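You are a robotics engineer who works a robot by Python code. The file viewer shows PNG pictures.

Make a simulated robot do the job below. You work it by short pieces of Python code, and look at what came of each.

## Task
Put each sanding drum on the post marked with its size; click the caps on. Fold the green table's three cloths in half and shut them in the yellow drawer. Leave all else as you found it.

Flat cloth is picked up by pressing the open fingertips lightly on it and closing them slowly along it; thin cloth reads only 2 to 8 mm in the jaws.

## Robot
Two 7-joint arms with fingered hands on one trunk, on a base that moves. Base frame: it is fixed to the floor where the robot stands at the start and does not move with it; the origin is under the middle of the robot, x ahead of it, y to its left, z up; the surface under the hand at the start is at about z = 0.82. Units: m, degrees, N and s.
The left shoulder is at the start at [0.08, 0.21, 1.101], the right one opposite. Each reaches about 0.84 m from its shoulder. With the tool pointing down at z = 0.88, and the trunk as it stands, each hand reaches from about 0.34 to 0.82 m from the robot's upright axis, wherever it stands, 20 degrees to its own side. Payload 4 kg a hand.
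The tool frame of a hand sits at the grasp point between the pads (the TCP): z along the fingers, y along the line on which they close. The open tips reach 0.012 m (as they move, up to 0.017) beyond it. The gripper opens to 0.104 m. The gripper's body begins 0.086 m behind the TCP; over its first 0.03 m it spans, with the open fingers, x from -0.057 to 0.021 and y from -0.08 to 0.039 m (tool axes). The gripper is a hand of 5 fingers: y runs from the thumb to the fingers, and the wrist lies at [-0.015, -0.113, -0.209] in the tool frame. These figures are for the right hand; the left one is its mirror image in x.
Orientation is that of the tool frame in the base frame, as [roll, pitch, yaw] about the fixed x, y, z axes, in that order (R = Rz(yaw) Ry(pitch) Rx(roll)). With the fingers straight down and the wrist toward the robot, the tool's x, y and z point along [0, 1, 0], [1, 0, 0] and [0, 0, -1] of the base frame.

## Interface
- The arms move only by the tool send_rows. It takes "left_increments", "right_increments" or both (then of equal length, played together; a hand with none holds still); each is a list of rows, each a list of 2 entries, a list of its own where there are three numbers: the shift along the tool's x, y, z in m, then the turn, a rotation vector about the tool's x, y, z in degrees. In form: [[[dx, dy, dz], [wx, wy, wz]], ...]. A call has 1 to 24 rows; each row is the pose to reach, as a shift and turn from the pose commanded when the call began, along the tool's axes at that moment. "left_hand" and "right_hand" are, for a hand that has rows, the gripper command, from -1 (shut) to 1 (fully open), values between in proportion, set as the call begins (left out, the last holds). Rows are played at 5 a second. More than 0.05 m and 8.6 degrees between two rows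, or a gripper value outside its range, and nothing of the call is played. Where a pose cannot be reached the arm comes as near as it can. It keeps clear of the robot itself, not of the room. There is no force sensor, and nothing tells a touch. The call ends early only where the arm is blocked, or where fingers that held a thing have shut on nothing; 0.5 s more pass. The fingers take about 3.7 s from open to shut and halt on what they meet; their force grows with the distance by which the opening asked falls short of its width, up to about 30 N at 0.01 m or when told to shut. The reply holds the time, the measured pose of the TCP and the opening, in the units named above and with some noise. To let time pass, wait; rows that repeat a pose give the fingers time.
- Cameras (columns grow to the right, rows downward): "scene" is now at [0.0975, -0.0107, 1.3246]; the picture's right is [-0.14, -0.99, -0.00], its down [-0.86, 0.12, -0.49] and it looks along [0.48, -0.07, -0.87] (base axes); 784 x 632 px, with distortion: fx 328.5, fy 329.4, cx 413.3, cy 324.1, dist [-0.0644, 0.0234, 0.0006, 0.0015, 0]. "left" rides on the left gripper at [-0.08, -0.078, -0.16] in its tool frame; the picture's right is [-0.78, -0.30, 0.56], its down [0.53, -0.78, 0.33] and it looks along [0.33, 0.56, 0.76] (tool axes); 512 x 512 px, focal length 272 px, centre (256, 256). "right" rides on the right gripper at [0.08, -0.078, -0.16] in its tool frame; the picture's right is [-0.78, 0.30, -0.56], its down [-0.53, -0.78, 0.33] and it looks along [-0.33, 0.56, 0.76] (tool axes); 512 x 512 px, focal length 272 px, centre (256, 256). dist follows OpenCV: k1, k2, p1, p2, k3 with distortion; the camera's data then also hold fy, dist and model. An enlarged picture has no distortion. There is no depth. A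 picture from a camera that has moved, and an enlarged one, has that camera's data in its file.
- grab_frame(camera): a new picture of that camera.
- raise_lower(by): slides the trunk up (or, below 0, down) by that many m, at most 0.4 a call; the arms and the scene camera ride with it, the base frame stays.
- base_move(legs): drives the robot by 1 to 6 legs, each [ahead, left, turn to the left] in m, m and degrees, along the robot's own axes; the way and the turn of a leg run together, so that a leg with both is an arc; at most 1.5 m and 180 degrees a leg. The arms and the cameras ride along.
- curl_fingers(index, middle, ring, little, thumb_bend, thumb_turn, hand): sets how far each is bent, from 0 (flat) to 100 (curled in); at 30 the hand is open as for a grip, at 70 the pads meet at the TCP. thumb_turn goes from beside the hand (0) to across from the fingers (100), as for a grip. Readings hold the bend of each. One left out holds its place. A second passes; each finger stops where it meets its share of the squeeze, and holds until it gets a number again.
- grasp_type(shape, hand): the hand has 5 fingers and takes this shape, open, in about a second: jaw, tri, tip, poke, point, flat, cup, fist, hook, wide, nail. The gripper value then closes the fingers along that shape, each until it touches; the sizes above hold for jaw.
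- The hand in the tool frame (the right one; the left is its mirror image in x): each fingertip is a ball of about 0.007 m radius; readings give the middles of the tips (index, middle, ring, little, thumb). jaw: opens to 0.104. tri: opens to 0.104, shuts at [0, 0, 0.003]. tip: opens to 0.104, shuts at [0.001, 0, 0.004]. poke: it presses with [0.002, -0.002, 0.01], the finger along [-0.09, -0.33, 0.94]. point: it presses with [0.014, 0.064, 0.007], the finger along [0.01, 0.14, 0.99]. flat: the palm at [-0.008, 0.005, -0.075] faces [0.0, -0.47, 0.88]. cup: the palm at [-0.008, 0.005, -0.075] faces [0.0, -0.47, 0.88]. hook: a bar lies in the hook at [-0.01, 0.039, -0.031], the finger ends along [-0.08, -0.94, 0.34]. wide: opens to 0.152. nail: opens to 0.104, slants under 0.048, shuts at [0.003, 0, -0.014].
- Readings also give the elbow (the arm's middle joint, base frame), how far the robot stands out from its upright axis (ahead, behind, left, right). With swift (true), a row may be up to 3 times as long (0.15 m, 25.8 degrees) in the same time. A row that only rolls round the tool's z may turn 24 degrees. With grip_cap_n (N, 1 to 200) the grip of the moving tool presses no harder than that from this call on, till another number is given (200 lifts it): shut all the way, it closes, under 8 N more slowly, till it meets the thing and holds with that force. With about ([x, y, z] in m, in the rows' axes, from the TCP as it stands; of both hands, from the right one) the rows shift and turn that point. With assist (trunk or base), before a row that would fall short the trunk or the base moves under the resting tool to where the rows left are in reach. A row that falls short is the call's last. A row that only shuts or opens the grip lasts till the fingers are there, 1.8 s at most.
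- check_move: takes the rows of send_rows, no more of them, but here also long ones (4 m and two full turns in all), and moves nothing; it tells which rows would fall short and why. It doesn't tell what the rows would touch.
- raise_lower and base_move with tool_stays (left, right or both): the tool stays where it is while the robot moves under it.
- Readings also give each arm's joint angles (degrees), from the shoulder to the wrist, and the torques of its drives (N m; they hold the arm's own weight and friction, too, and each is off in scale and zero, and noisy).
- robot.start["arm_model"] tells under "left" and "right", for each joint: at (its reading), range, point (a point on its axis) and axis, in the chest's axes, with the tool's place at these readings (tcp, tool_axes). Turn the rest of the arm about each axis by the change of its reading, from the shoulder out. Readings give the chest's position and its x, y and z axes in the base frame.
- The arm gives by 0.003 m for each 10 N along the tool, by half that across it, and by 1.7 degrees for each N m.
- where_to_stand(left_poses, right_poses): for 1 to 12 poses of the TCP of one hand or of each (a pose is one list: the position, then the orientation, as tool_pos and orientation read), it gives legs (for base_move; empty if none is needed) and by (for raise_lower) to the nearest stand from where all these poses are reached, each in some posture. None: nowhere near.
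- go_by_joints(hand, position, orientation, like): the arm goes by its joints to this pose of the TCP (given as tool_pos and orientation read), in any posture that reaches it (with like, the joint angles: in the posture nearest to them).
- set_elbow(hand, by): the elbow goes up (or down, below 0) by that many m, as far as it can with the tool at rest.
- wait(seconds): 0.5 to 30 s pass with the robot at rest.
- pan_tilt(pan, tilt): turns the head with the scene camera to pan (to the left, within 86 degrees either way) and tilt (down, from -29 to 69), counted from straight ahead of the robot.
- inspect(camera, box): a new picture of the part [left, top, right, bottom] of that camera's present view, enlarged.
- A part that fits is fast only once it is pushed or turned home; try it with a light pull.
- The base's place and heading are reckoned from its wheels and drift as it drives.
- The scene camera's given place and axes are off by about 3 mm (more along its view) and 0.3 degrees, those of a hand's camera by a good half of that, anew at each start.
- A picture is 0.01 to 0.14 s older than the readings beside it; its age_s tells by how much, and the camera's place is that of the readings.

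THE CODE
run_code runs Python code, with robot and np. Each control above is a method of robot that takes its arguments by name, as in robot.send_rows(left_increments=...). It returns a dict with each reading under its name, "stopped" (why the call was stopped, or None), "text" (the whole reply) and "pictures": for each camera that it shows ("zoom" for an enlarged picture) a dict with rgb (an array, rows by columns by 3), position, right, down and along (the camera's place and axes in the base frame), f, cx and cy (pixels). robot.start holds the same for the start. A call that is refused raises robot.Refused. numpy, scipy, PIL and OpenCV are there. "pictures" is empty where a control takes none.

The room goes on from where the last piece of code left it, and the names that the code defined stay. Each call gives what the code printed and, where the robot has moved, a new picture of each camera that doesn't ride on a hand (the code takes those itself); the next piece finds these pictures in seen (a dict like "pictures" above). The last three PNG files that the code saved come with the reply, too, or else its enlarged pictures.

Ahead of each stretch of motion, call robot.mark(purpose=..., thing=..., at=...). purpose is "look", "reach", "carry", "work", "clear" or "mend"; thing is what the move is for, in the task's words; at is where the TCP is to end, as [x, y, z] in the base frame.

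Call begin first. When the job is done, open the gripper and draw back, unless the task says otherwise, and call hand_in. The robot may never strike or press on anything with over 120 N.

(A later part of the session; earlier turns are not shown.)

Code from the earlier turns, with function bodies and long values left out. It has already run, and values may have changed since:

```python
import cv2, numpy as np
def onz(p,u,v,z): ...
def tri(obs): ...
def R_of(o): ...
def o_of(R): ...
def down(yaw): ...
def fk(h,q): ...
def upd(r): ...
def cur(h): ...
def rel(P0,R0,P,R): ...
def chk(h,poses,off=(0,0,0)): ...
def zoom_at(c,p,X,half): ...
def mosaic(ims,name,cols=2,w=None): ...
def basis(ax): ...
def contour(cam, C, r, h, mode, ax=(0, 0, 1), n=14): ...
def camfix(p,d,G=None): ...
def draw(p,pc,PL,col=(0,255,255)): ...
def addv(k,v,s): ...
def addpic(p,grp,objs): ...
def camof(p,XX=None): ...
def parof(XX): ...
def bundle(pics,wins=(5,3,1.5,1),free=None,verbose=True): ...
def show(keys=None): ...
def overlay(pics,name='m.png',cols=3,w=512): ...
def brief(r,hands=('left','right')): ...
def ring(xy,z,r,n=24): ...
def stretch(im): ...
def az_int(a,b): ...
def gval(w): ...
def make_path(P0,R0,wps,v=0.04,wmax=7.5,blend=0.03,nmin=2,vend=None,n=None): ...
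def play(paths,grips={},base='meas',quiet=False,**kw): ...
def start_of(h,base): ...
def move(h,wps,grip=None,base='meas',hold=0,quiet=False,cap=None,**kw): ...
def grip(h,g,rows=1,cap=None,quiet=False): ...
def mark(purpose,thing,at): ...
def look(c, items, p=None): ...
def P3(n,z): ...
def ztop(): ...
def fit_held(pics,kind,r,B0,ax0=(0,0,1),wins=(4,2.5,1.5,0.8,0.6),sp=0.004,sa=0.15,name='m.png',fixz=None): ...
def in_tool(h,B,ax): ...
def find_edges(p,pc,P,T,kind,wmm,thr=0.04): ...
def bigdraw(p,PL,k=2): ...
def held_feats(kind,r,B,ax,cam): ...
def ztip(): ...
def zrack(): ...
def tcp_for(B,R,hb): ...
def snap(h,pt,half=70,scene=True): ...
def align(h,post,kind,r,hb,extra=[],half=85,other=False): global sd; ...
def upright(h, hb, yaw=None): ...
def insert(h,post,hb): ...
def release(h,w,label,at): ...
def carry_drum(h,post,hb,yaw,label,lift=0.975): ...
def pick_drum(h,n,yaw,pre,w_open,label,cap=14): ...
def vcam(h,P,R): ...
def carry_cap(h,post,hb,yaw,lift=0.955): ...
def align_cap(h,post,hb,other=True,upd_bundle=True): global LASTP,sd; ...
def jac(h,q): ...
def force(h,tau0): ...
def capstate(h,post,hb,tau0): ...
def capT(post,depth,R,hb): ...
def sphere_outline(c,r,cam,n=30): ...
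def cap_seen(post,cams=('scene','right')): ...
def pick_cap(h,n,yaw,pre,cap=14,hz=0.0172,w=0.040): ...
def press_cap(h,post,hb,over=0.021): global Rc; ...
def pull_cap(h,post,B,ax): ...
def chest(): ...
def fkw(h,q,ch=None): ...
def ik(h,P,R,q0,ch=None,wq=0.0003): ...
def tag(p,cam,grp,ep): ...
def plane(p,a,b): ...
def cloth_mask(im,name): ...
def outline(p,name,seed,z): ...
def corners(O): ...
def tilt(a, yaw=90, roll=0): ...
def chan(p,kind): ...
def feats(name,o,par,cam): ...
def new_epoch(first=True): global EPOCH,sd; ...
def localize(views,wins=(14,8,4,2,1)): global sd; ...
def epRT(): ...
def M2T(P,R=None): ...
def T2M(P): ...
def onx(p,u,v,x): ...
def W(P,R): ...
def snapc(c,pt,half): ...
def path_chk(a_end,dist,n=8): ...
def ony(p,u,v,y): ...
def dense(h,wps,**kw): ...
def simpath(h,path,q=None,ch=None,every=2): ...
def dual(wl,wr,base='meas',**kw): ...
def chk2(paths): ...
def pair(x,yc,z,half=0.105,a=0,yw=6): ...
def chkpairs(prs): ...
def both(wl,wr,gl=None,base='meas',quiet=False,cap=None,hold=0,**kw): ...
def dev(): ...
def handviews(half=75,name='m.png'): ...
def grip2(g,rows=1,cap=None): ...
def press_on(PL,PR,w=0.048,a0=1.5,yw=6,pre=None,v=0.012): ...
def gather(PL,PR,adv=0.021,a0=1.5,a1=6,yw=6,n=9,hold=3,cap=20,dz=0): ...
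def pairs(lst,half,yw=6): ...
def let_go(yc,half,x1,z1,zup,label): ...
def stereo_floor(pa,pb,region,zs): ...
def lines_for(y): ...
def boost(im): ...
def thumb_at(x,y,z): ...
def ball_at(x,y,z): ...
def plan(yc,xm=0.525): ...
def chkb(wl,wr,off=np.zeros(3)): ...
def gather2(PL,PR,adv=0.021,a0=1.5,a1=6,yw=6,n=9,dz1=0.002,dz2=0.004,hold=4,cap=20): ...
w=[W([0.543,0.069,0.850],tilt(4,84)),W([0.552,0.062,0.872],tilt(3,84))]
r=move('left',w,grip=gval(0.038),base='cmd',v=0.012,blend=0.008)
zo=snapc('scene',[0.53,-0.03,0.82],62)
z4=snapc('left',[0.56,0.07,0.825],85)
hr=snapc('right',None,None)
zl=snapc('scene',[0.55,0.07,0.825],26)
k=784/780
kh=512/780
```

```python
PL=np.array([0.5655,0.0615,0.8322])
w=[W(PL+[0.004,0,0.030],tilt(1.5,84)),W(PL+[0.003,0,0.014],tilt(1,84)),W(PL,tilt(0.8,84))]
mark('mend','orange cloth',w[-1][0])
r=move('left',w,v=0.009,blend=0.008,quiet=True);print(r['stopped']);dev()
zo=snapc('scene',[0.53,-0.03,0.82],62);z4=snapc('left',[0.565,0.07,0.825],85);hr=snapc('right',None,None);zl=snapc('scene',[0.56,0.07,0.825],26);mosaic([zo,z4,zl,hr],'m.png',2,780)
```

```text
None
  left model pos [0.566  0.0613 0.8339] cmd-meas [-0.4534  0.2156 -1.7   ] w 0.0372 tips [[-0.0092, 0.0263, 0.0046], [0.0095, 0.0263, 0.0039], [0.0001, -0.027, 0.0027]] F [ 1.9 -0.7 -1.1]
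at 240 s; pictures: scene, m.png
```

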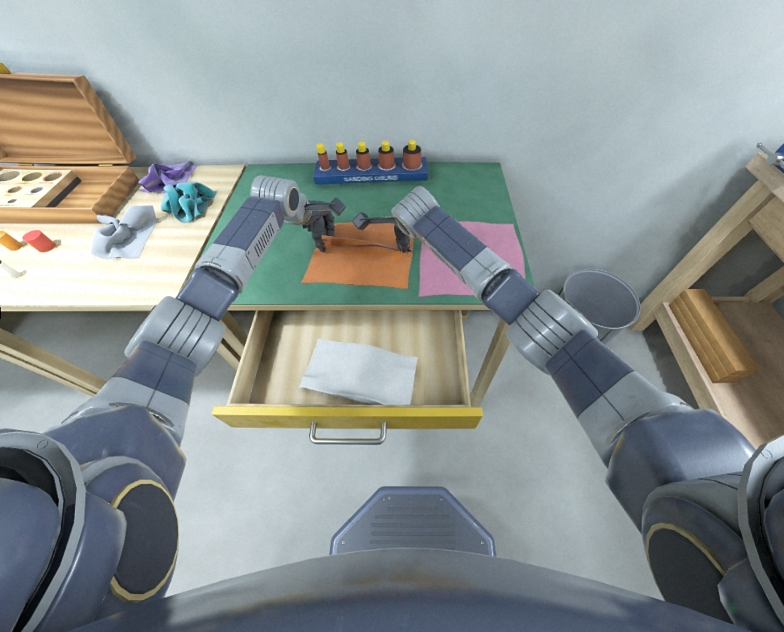

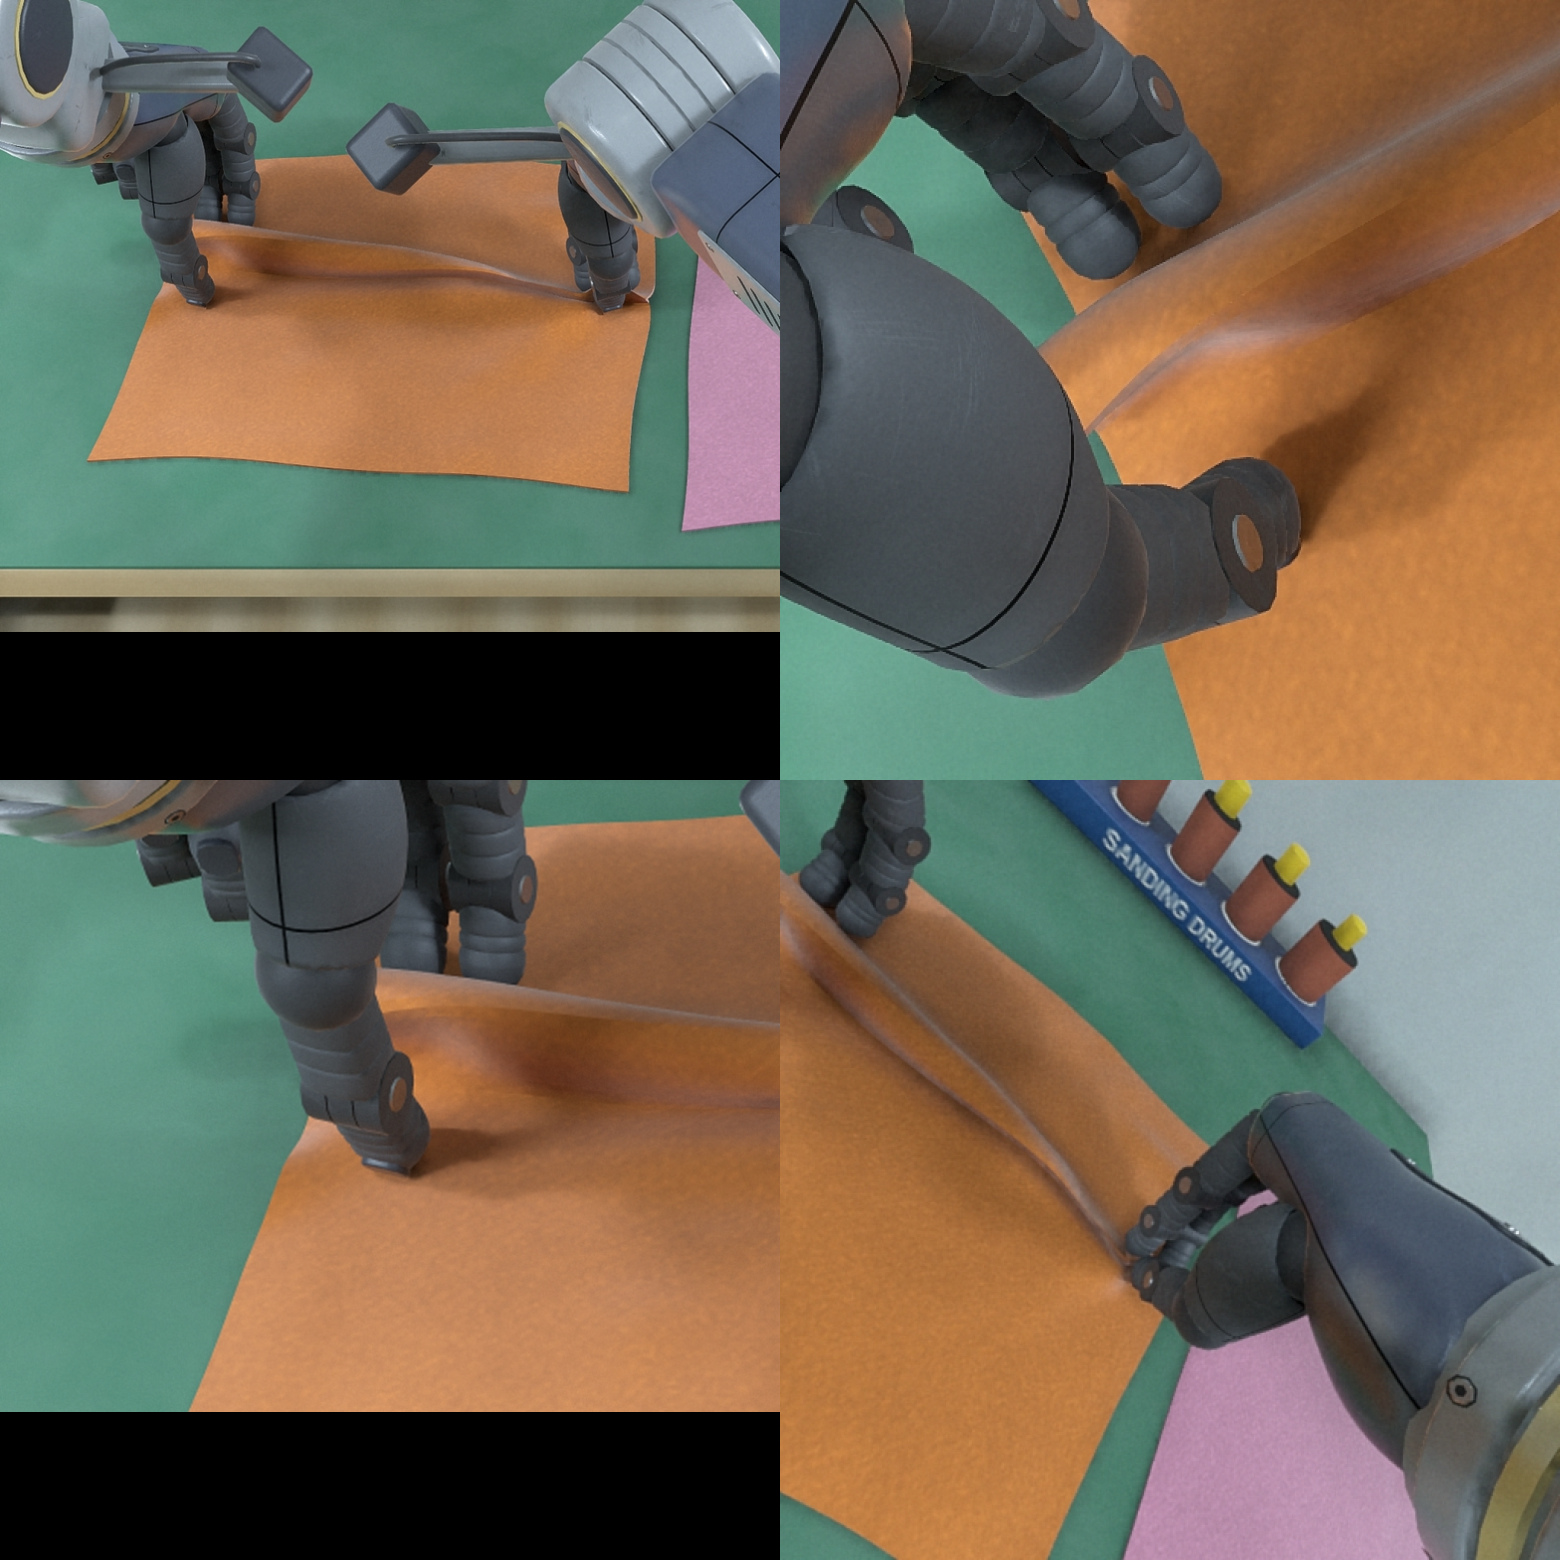

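```python
ts=np.linspace(0,1,7)[1:]
pl=[W([0.5655-0.0125*t,0.0615+0.001*t,0.8335+0.0008*min(1,3*t)],tilt(2.5+2.5*t,84)) for t in ts]
mark('work','orange cloth',pl[-1][0])
r=play({'left':pl},{'left':gval(0.015)},'cmd',True);print(r['stopped']);dev()
zo=snapc('scene',[0.53,-0.03,0.82],62);z4=snapc('left',[0.555,0.07,0.825],85);hr=snapc('right',None,None);zl=snapc('scene',[0.56,0.07,0.825],26);mosaic([zo,z4,zl,hr],'m.png',2,780)
```

```text
None
  left model pos [0.5534 0.0622 0.8345] cmd-meas [-0.4479  0.2819 -0.2   ] w 0.0081 tips [[-0.0082, 0.0101, 0.0023], [0.0094, 0.0101, 0.0028], [-0.0016, -0.0062, 0.0019]] F [-0.9 -0.1  1.1]
at 242 s; pictures: scene, m.png
```

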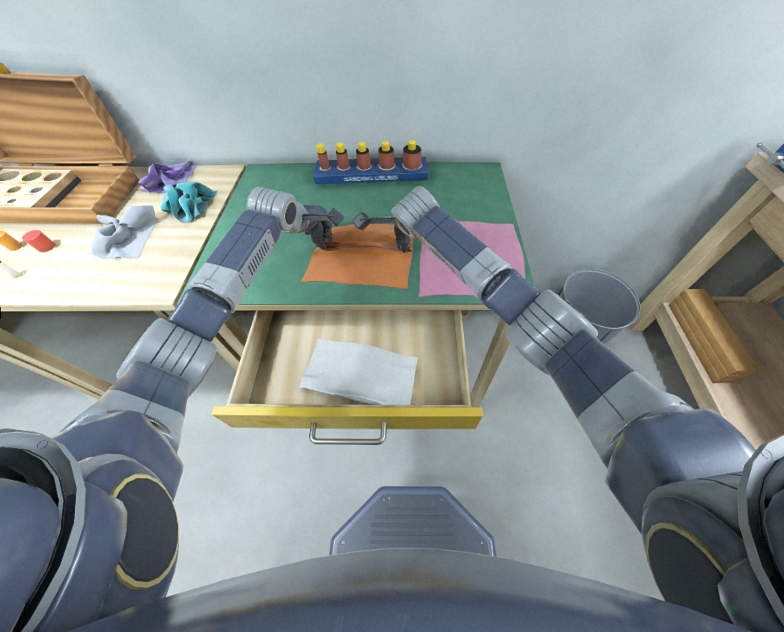

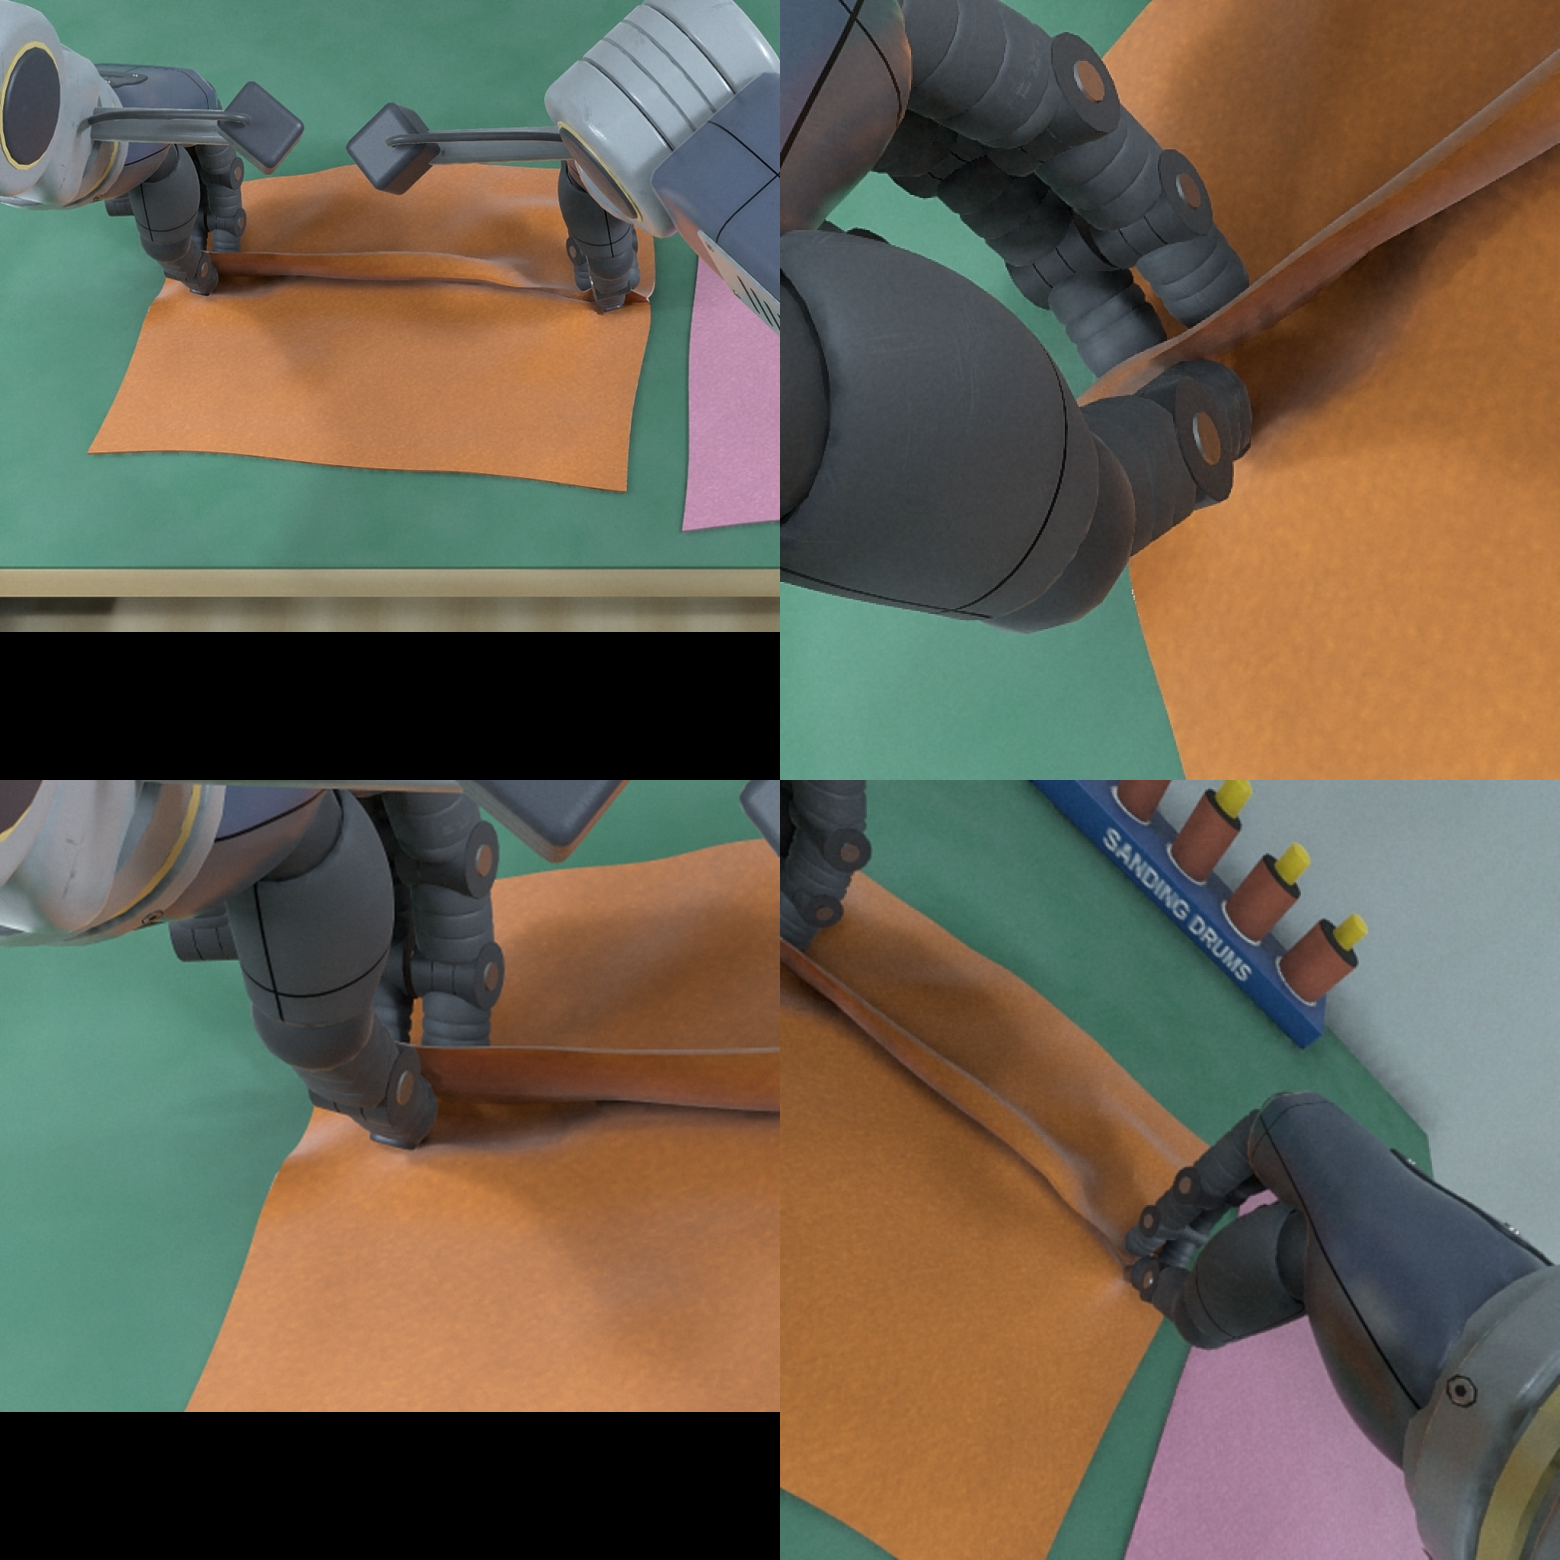

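```python
print('nl',onz(camof(zo),88*k,453*k,0.8222),'nr',onz(camof(zo),627*k,490*k,0.8222))
for u,v in[(497,878),(620,864),(770,838)]: print('far sc',onz(camof(zl),u*k,(v-780)*k,0.8222))
hl=snapc('left',None,None)
print('far lc',onz(camof(z4),(1105-780)*kh,60*kh,0.8222),onz(camof(z4),(1152-780)*kh,2*kh,0.8222))
print('crest',[ony(camof(zl),u*k,(v-780)*k,y) for u,v,y in[(500,1046,0.035),(500,1046,0.04),(500,1046,0.045)]])
zf=snapc('right',[0.60,0.07,0.822],45);mosaic([hl,zf],'m.png',2,780)
```

```text
nl [0.4379 0.1034 0.8222] nr [ 0.4167 -0.1452  0.8222]
far sc [0.6251 0.0581 0.8222]
far sc [0.6299 0.0315 0.8222]
far sc [ 0.6387 -0.0009  0.8222]
far lc [0.6243 0.0564 0.8222] [0.6282 0.0424 0.8222]
crest [array([0.5257, 0.035 , 0.8639]), array([0.541, 0.04 , 0.85 ]), array([0.5563, 0.045 , 0.8361])]
at 242 s; pictures: m.png
```

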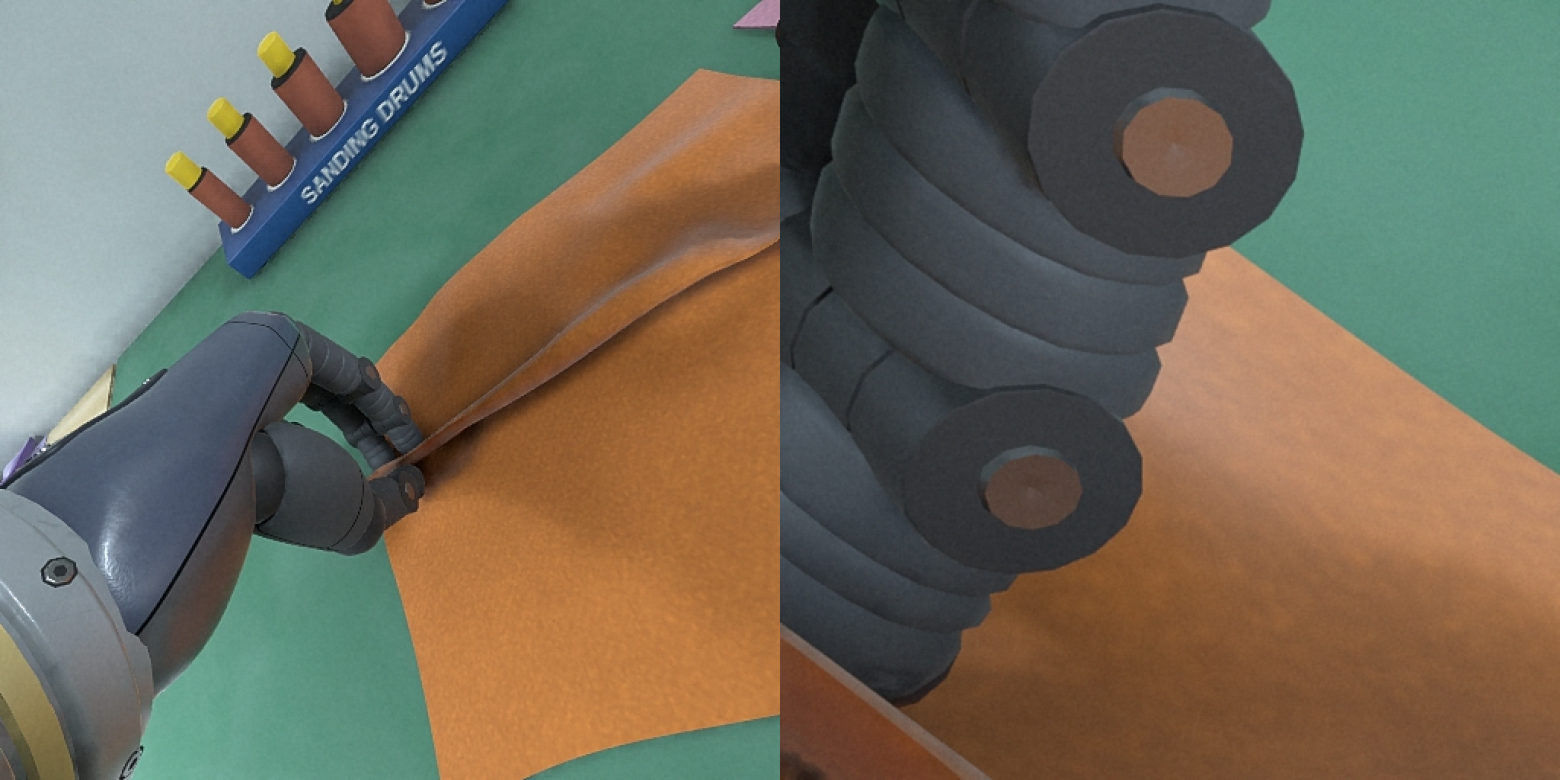

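```python
pl=[W([0.5534-0.002*t,0.0622,0.8330+0.0003*t],tilt(4.5-1.5*t,84)) for t in np.linspace(0,1,7)[1:]]
pl+=[W([0.5514,0.0622,z],tilt(a,84)) for z,a in[(0.8328,2.0),(0.8320,1.0),(0.8313,0.5)]]
mark('mend','orange cloth',pl[-1][0])
r=play({'left':pl},{'left':gval(0.038)},'cmd',True);print(r['stopped']);dev()
def views4(x=0.555):
    global zo,z4,hr,zl
    zo=snapc('scene',[0.53,-0.03,0.82],62);z4=snapc('left',[x,0.07,0.825],85);hr=snapc('right',None,None);zl=snapc('scene',[0.56,0.07,0.825],26);mosaic([zo,z4,zl,hr],'m.png',2,780)
views4()
```

```text
None
  left model pos [0.551  0.0616 0.8332] cmd-meas [ 0.4505  0.5904 -1.9   ] w 0.0359 tips [[-0.0082, 0.0214, 0.0033], [0.0088, 0.0231, 0.0033], [0.0002, -0.026, 0.0028]] F [ 1.6 -0.5 -2. ]
at 244 s; pictures: scene, m.png
```

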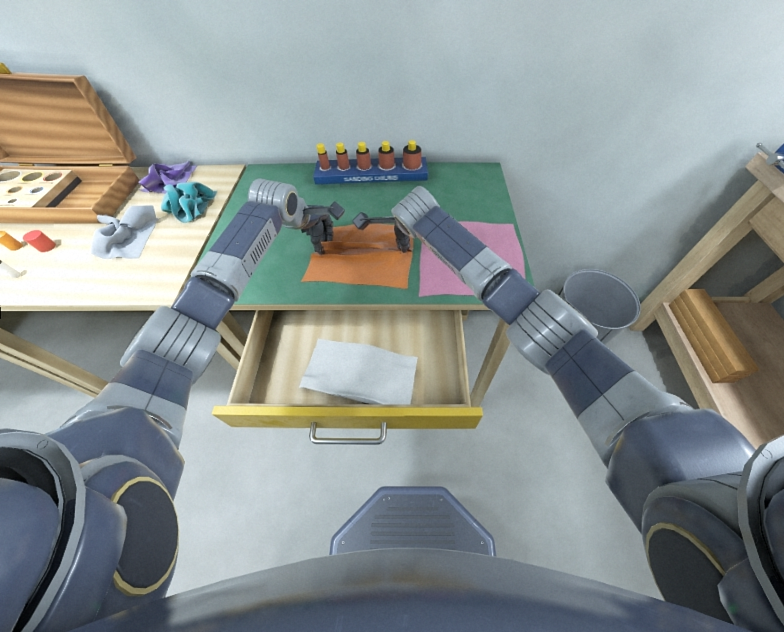

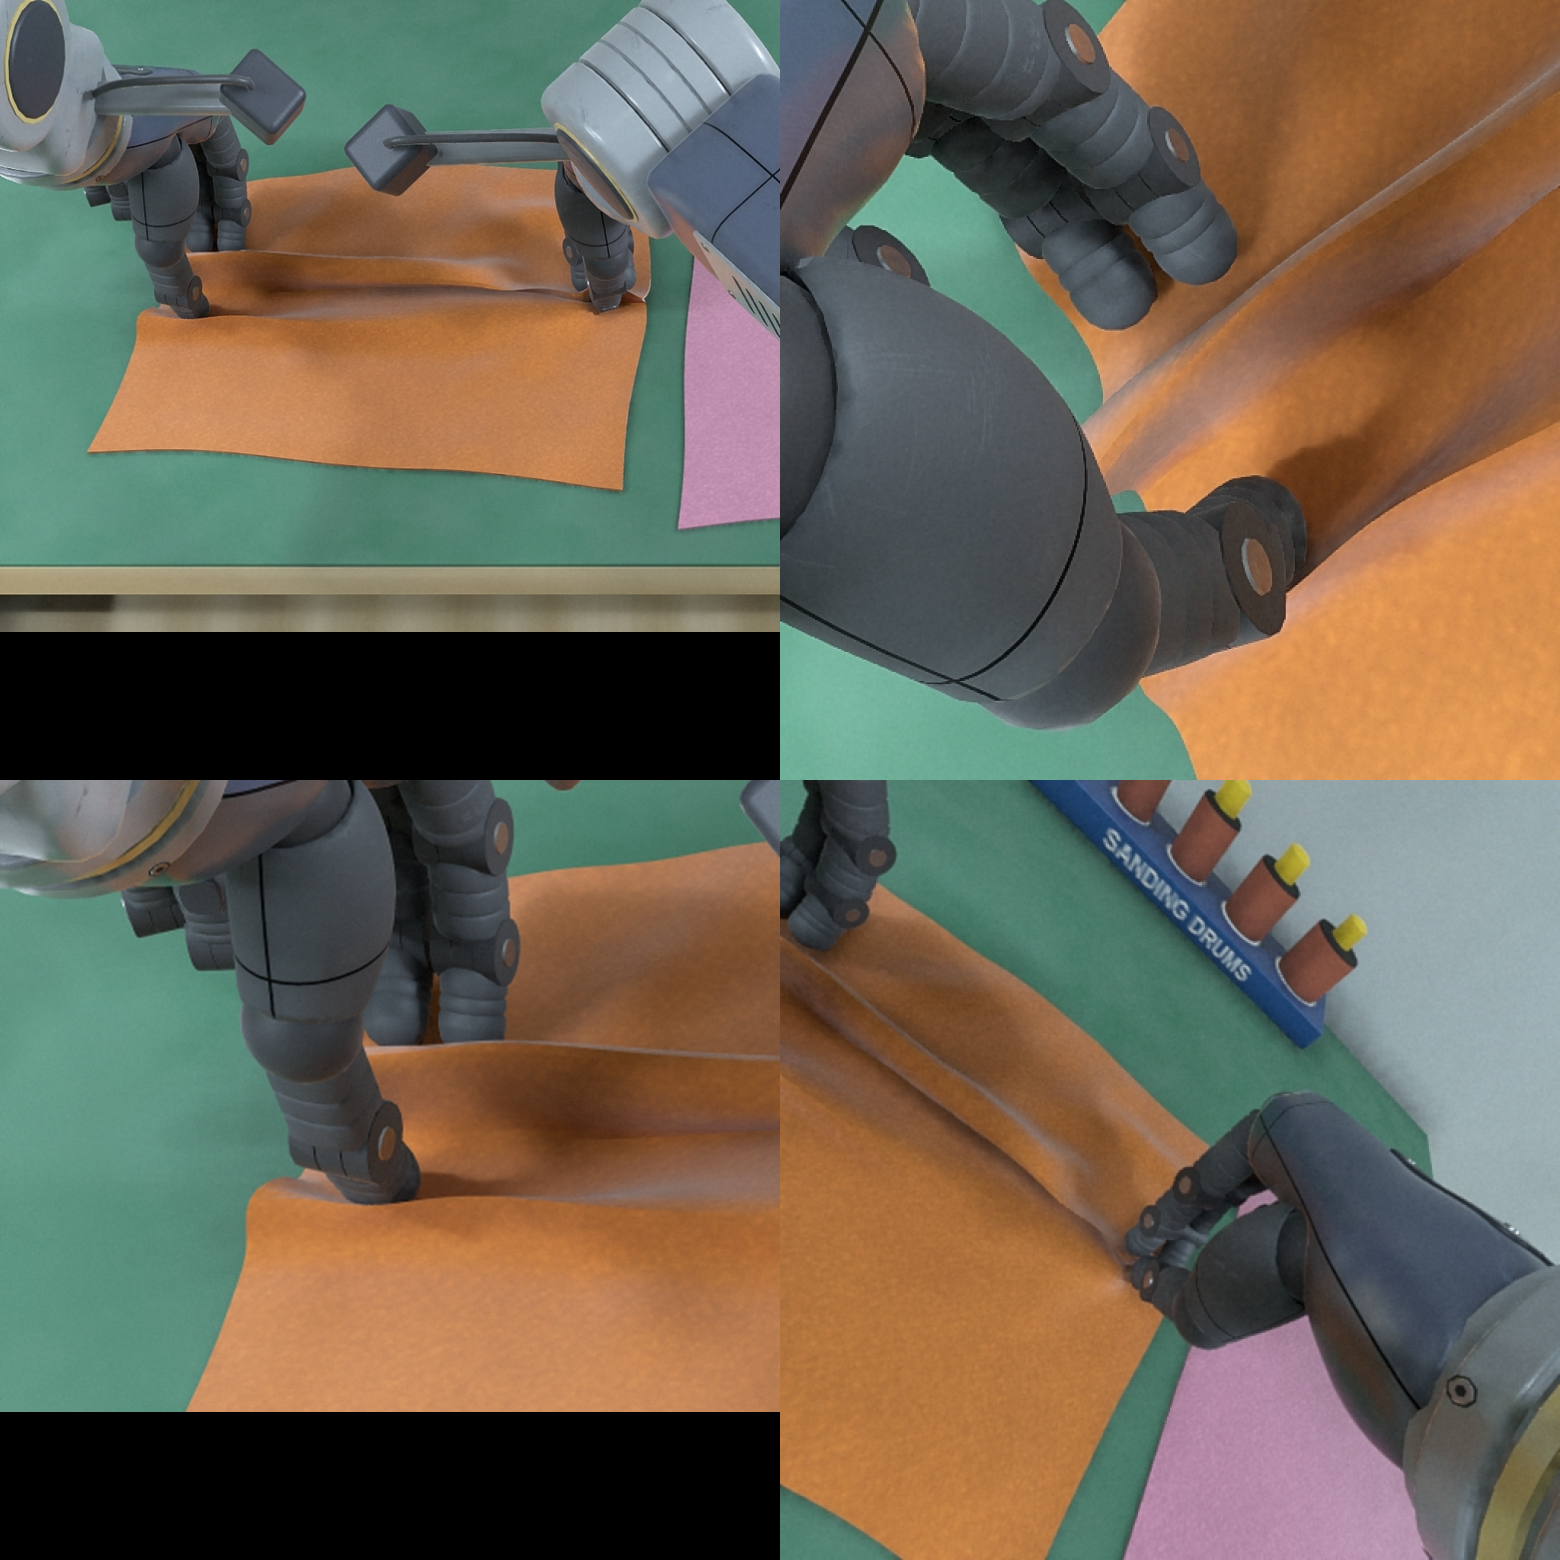

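```python
pl=[W([0.5514-0.0175*t,0.0622+0.0015*t,0.8310-0.0003*t],tilt(0.3,84)) for t in np.linspace(0,1,8)[1:]]
pl+=[pl[-1]]*2
mark('work','orange cloth',pl[-1][0])
r=play({'left':pl},{'left':-1},'cmd',True,grip_cap_n=20);print(r['stopped']);dev()
views4(0.54)
print('nl',onz(camof(zo),88*k,453*k,0.8222))
```

```text
None
  left model pos [0.5345 0.0624 0.833 ] cmd-meas [-0.6413  1.2832 -2.3   ] w 0.0083 tips [[-0.0081, 0.0099, 0.0036], [0.0092, 0.0078, 0.0023], [-0.0034, -0.0028, -0.0011]] F [-2.   0.1 -2.9]
nl [0.4374 0.1053 0.8222]
at 247 s; pictures: scene, m.png
```

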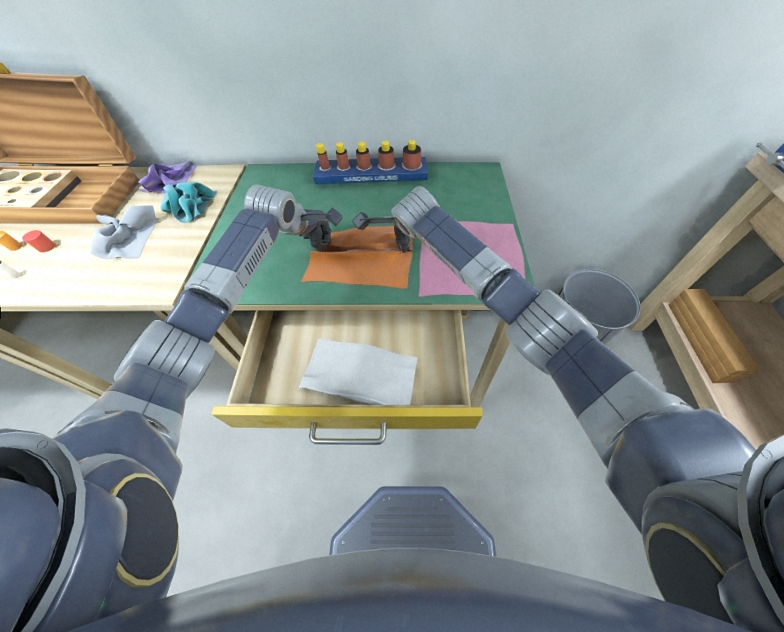

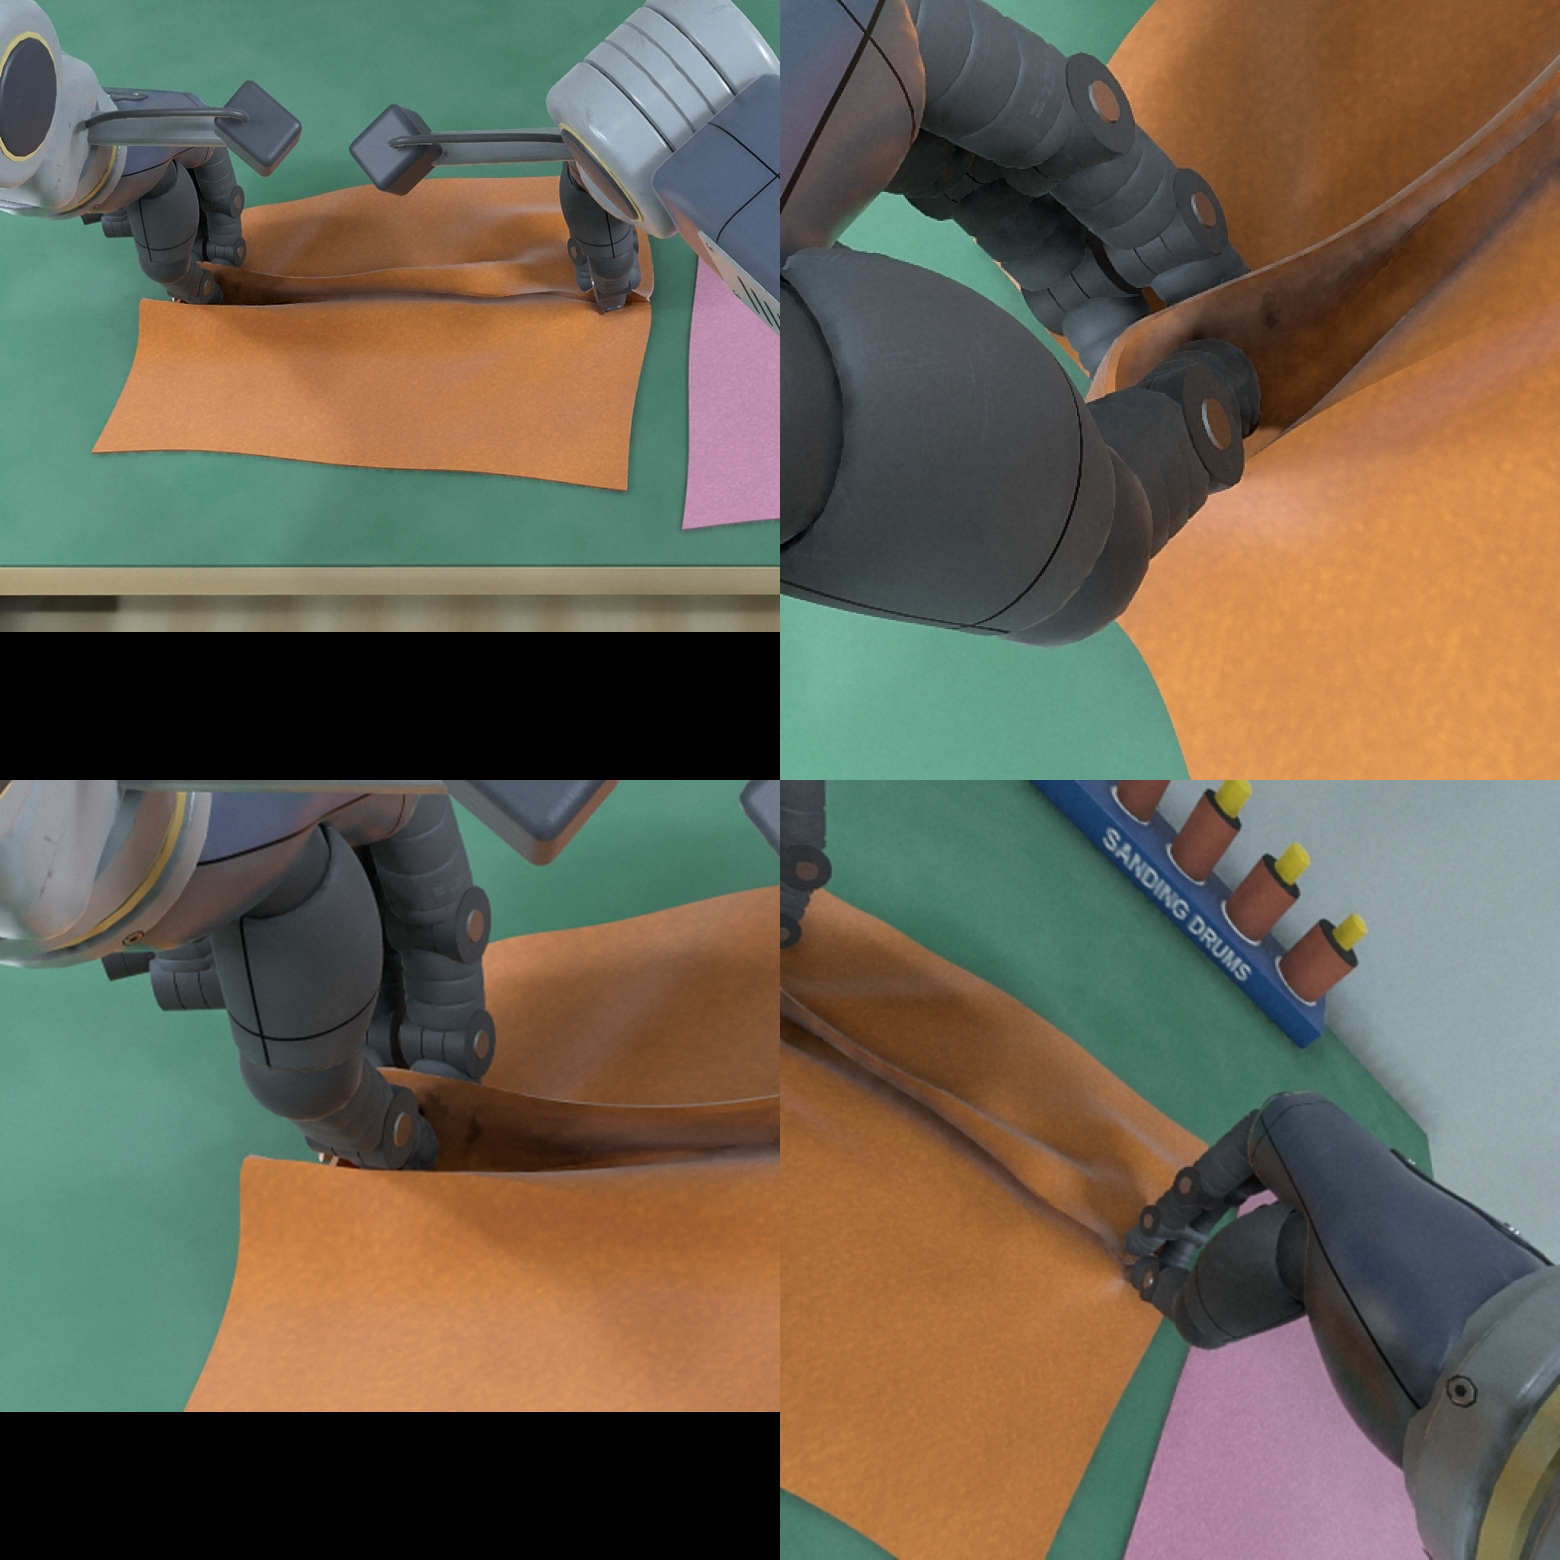

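```python
print('far',[onz(camof(zl),u*k,(v-780)*k,0.8222) for u,v in[(490,943),(620,920)]])
ts=np.linspace(0,1,13)[1:]
pl=[W([0.5345+0.029*t,0.0628-0.004*t,0.8313+0.0005*t],tilt(0.5,84)) for t in ts]
mark('mend','orange cloth',pl[-1][0])
r=play({'left':pl},{'left':gval(0.068)},'cmd',True);print(r['stopped']);dev()
views4(0.56)
```

```text
far [array([0.6041, 0.0565, 0.8222]), array([0.6117, 0.029 , 0.8222])]
None
  left model pos [0.5625 0.0587 0.8332] cmd-meas [ 1.0323  0.1263 -1.4   ] w 0.0403 tips [[-0.009, 0.0264, 0.0035], [0.0092, 0.0258, 0.0024], [0.0011, -0.0266, 0.0026]] F [ 3.8 -0.2 -1.6]
at 249 s; pictures: scene, m.png
```

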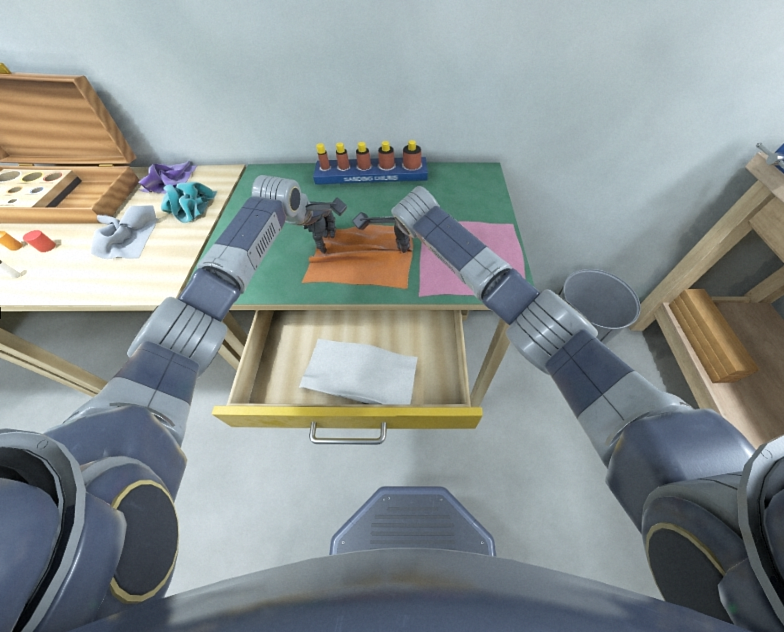

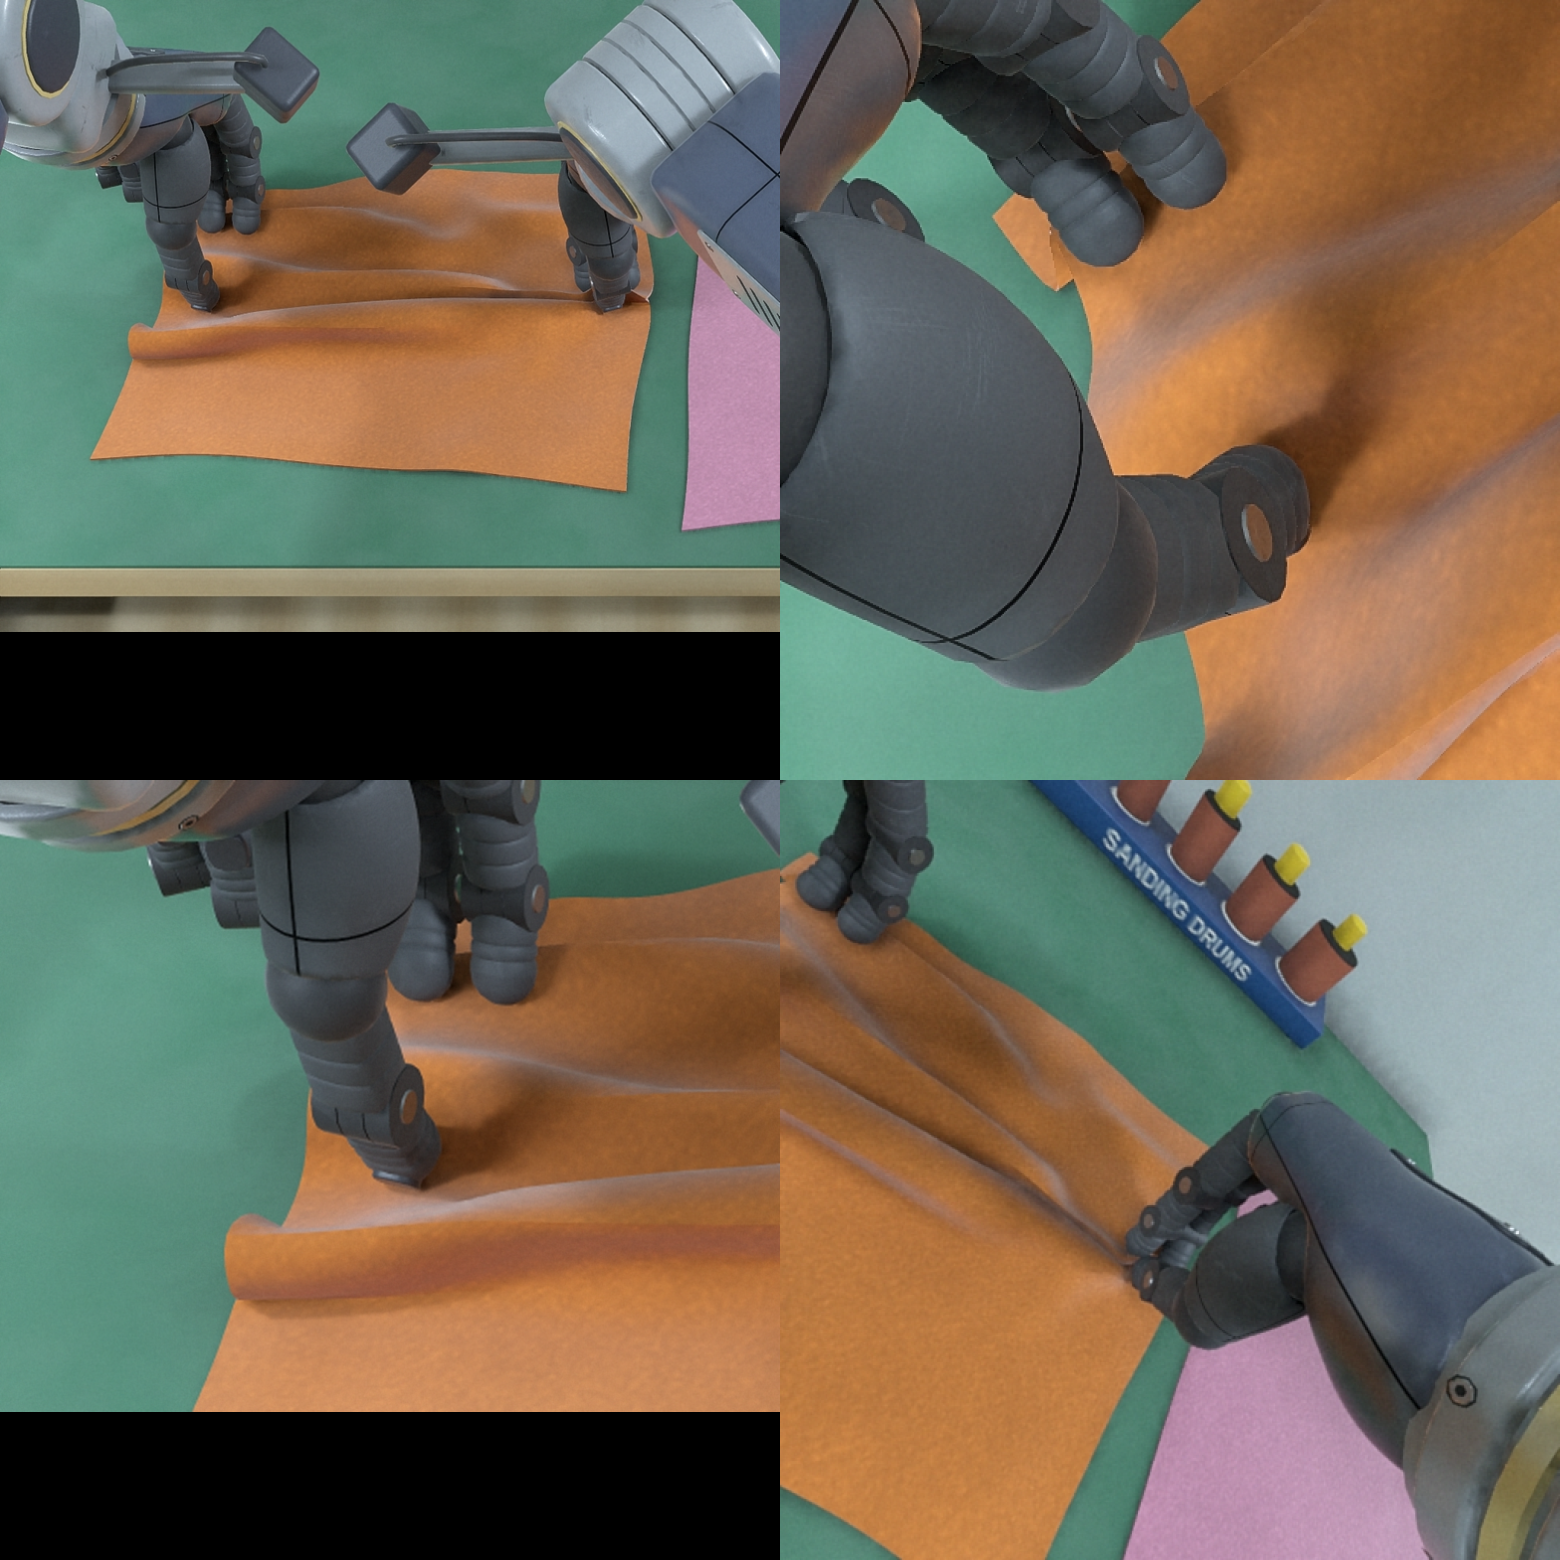

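```python
w=[W([0.560,0.059,0.872],tilt(3,84)),W([0.505,0.070,0.882],tilt(10,84))]
mark('mend','orange cloth',w[-1][0])
r=move('left',w,grip=gval(0.04),v=0.022,blend=0.012,quiet=True);print(r['stopped']);dev()
zo=snapc('scene',[0.53,-0.03,0.82],62);z4=snapc('left',[0.55,0.07,0.825],95);hr=snapc('right',None,None);zl=snapc('right',[0.59,0.06,0.825],55);mosaic([zo,z4,zl,hr],'m.png',2,780)
```

```text
None
  left model pos [0.5059 0.0702 0.8804] cmd-meas [-0.9074 -0.1635  1.6   ] w 0.0398 tips [[-0.0089, 0.0269, 0.0041], [0.0084, 0.028, 0.004], [-0.0003, -0.0274, 0.0027]] F [-1.2 -0.9 -0.7]
at 251 s; pictures: scene, m.png
```

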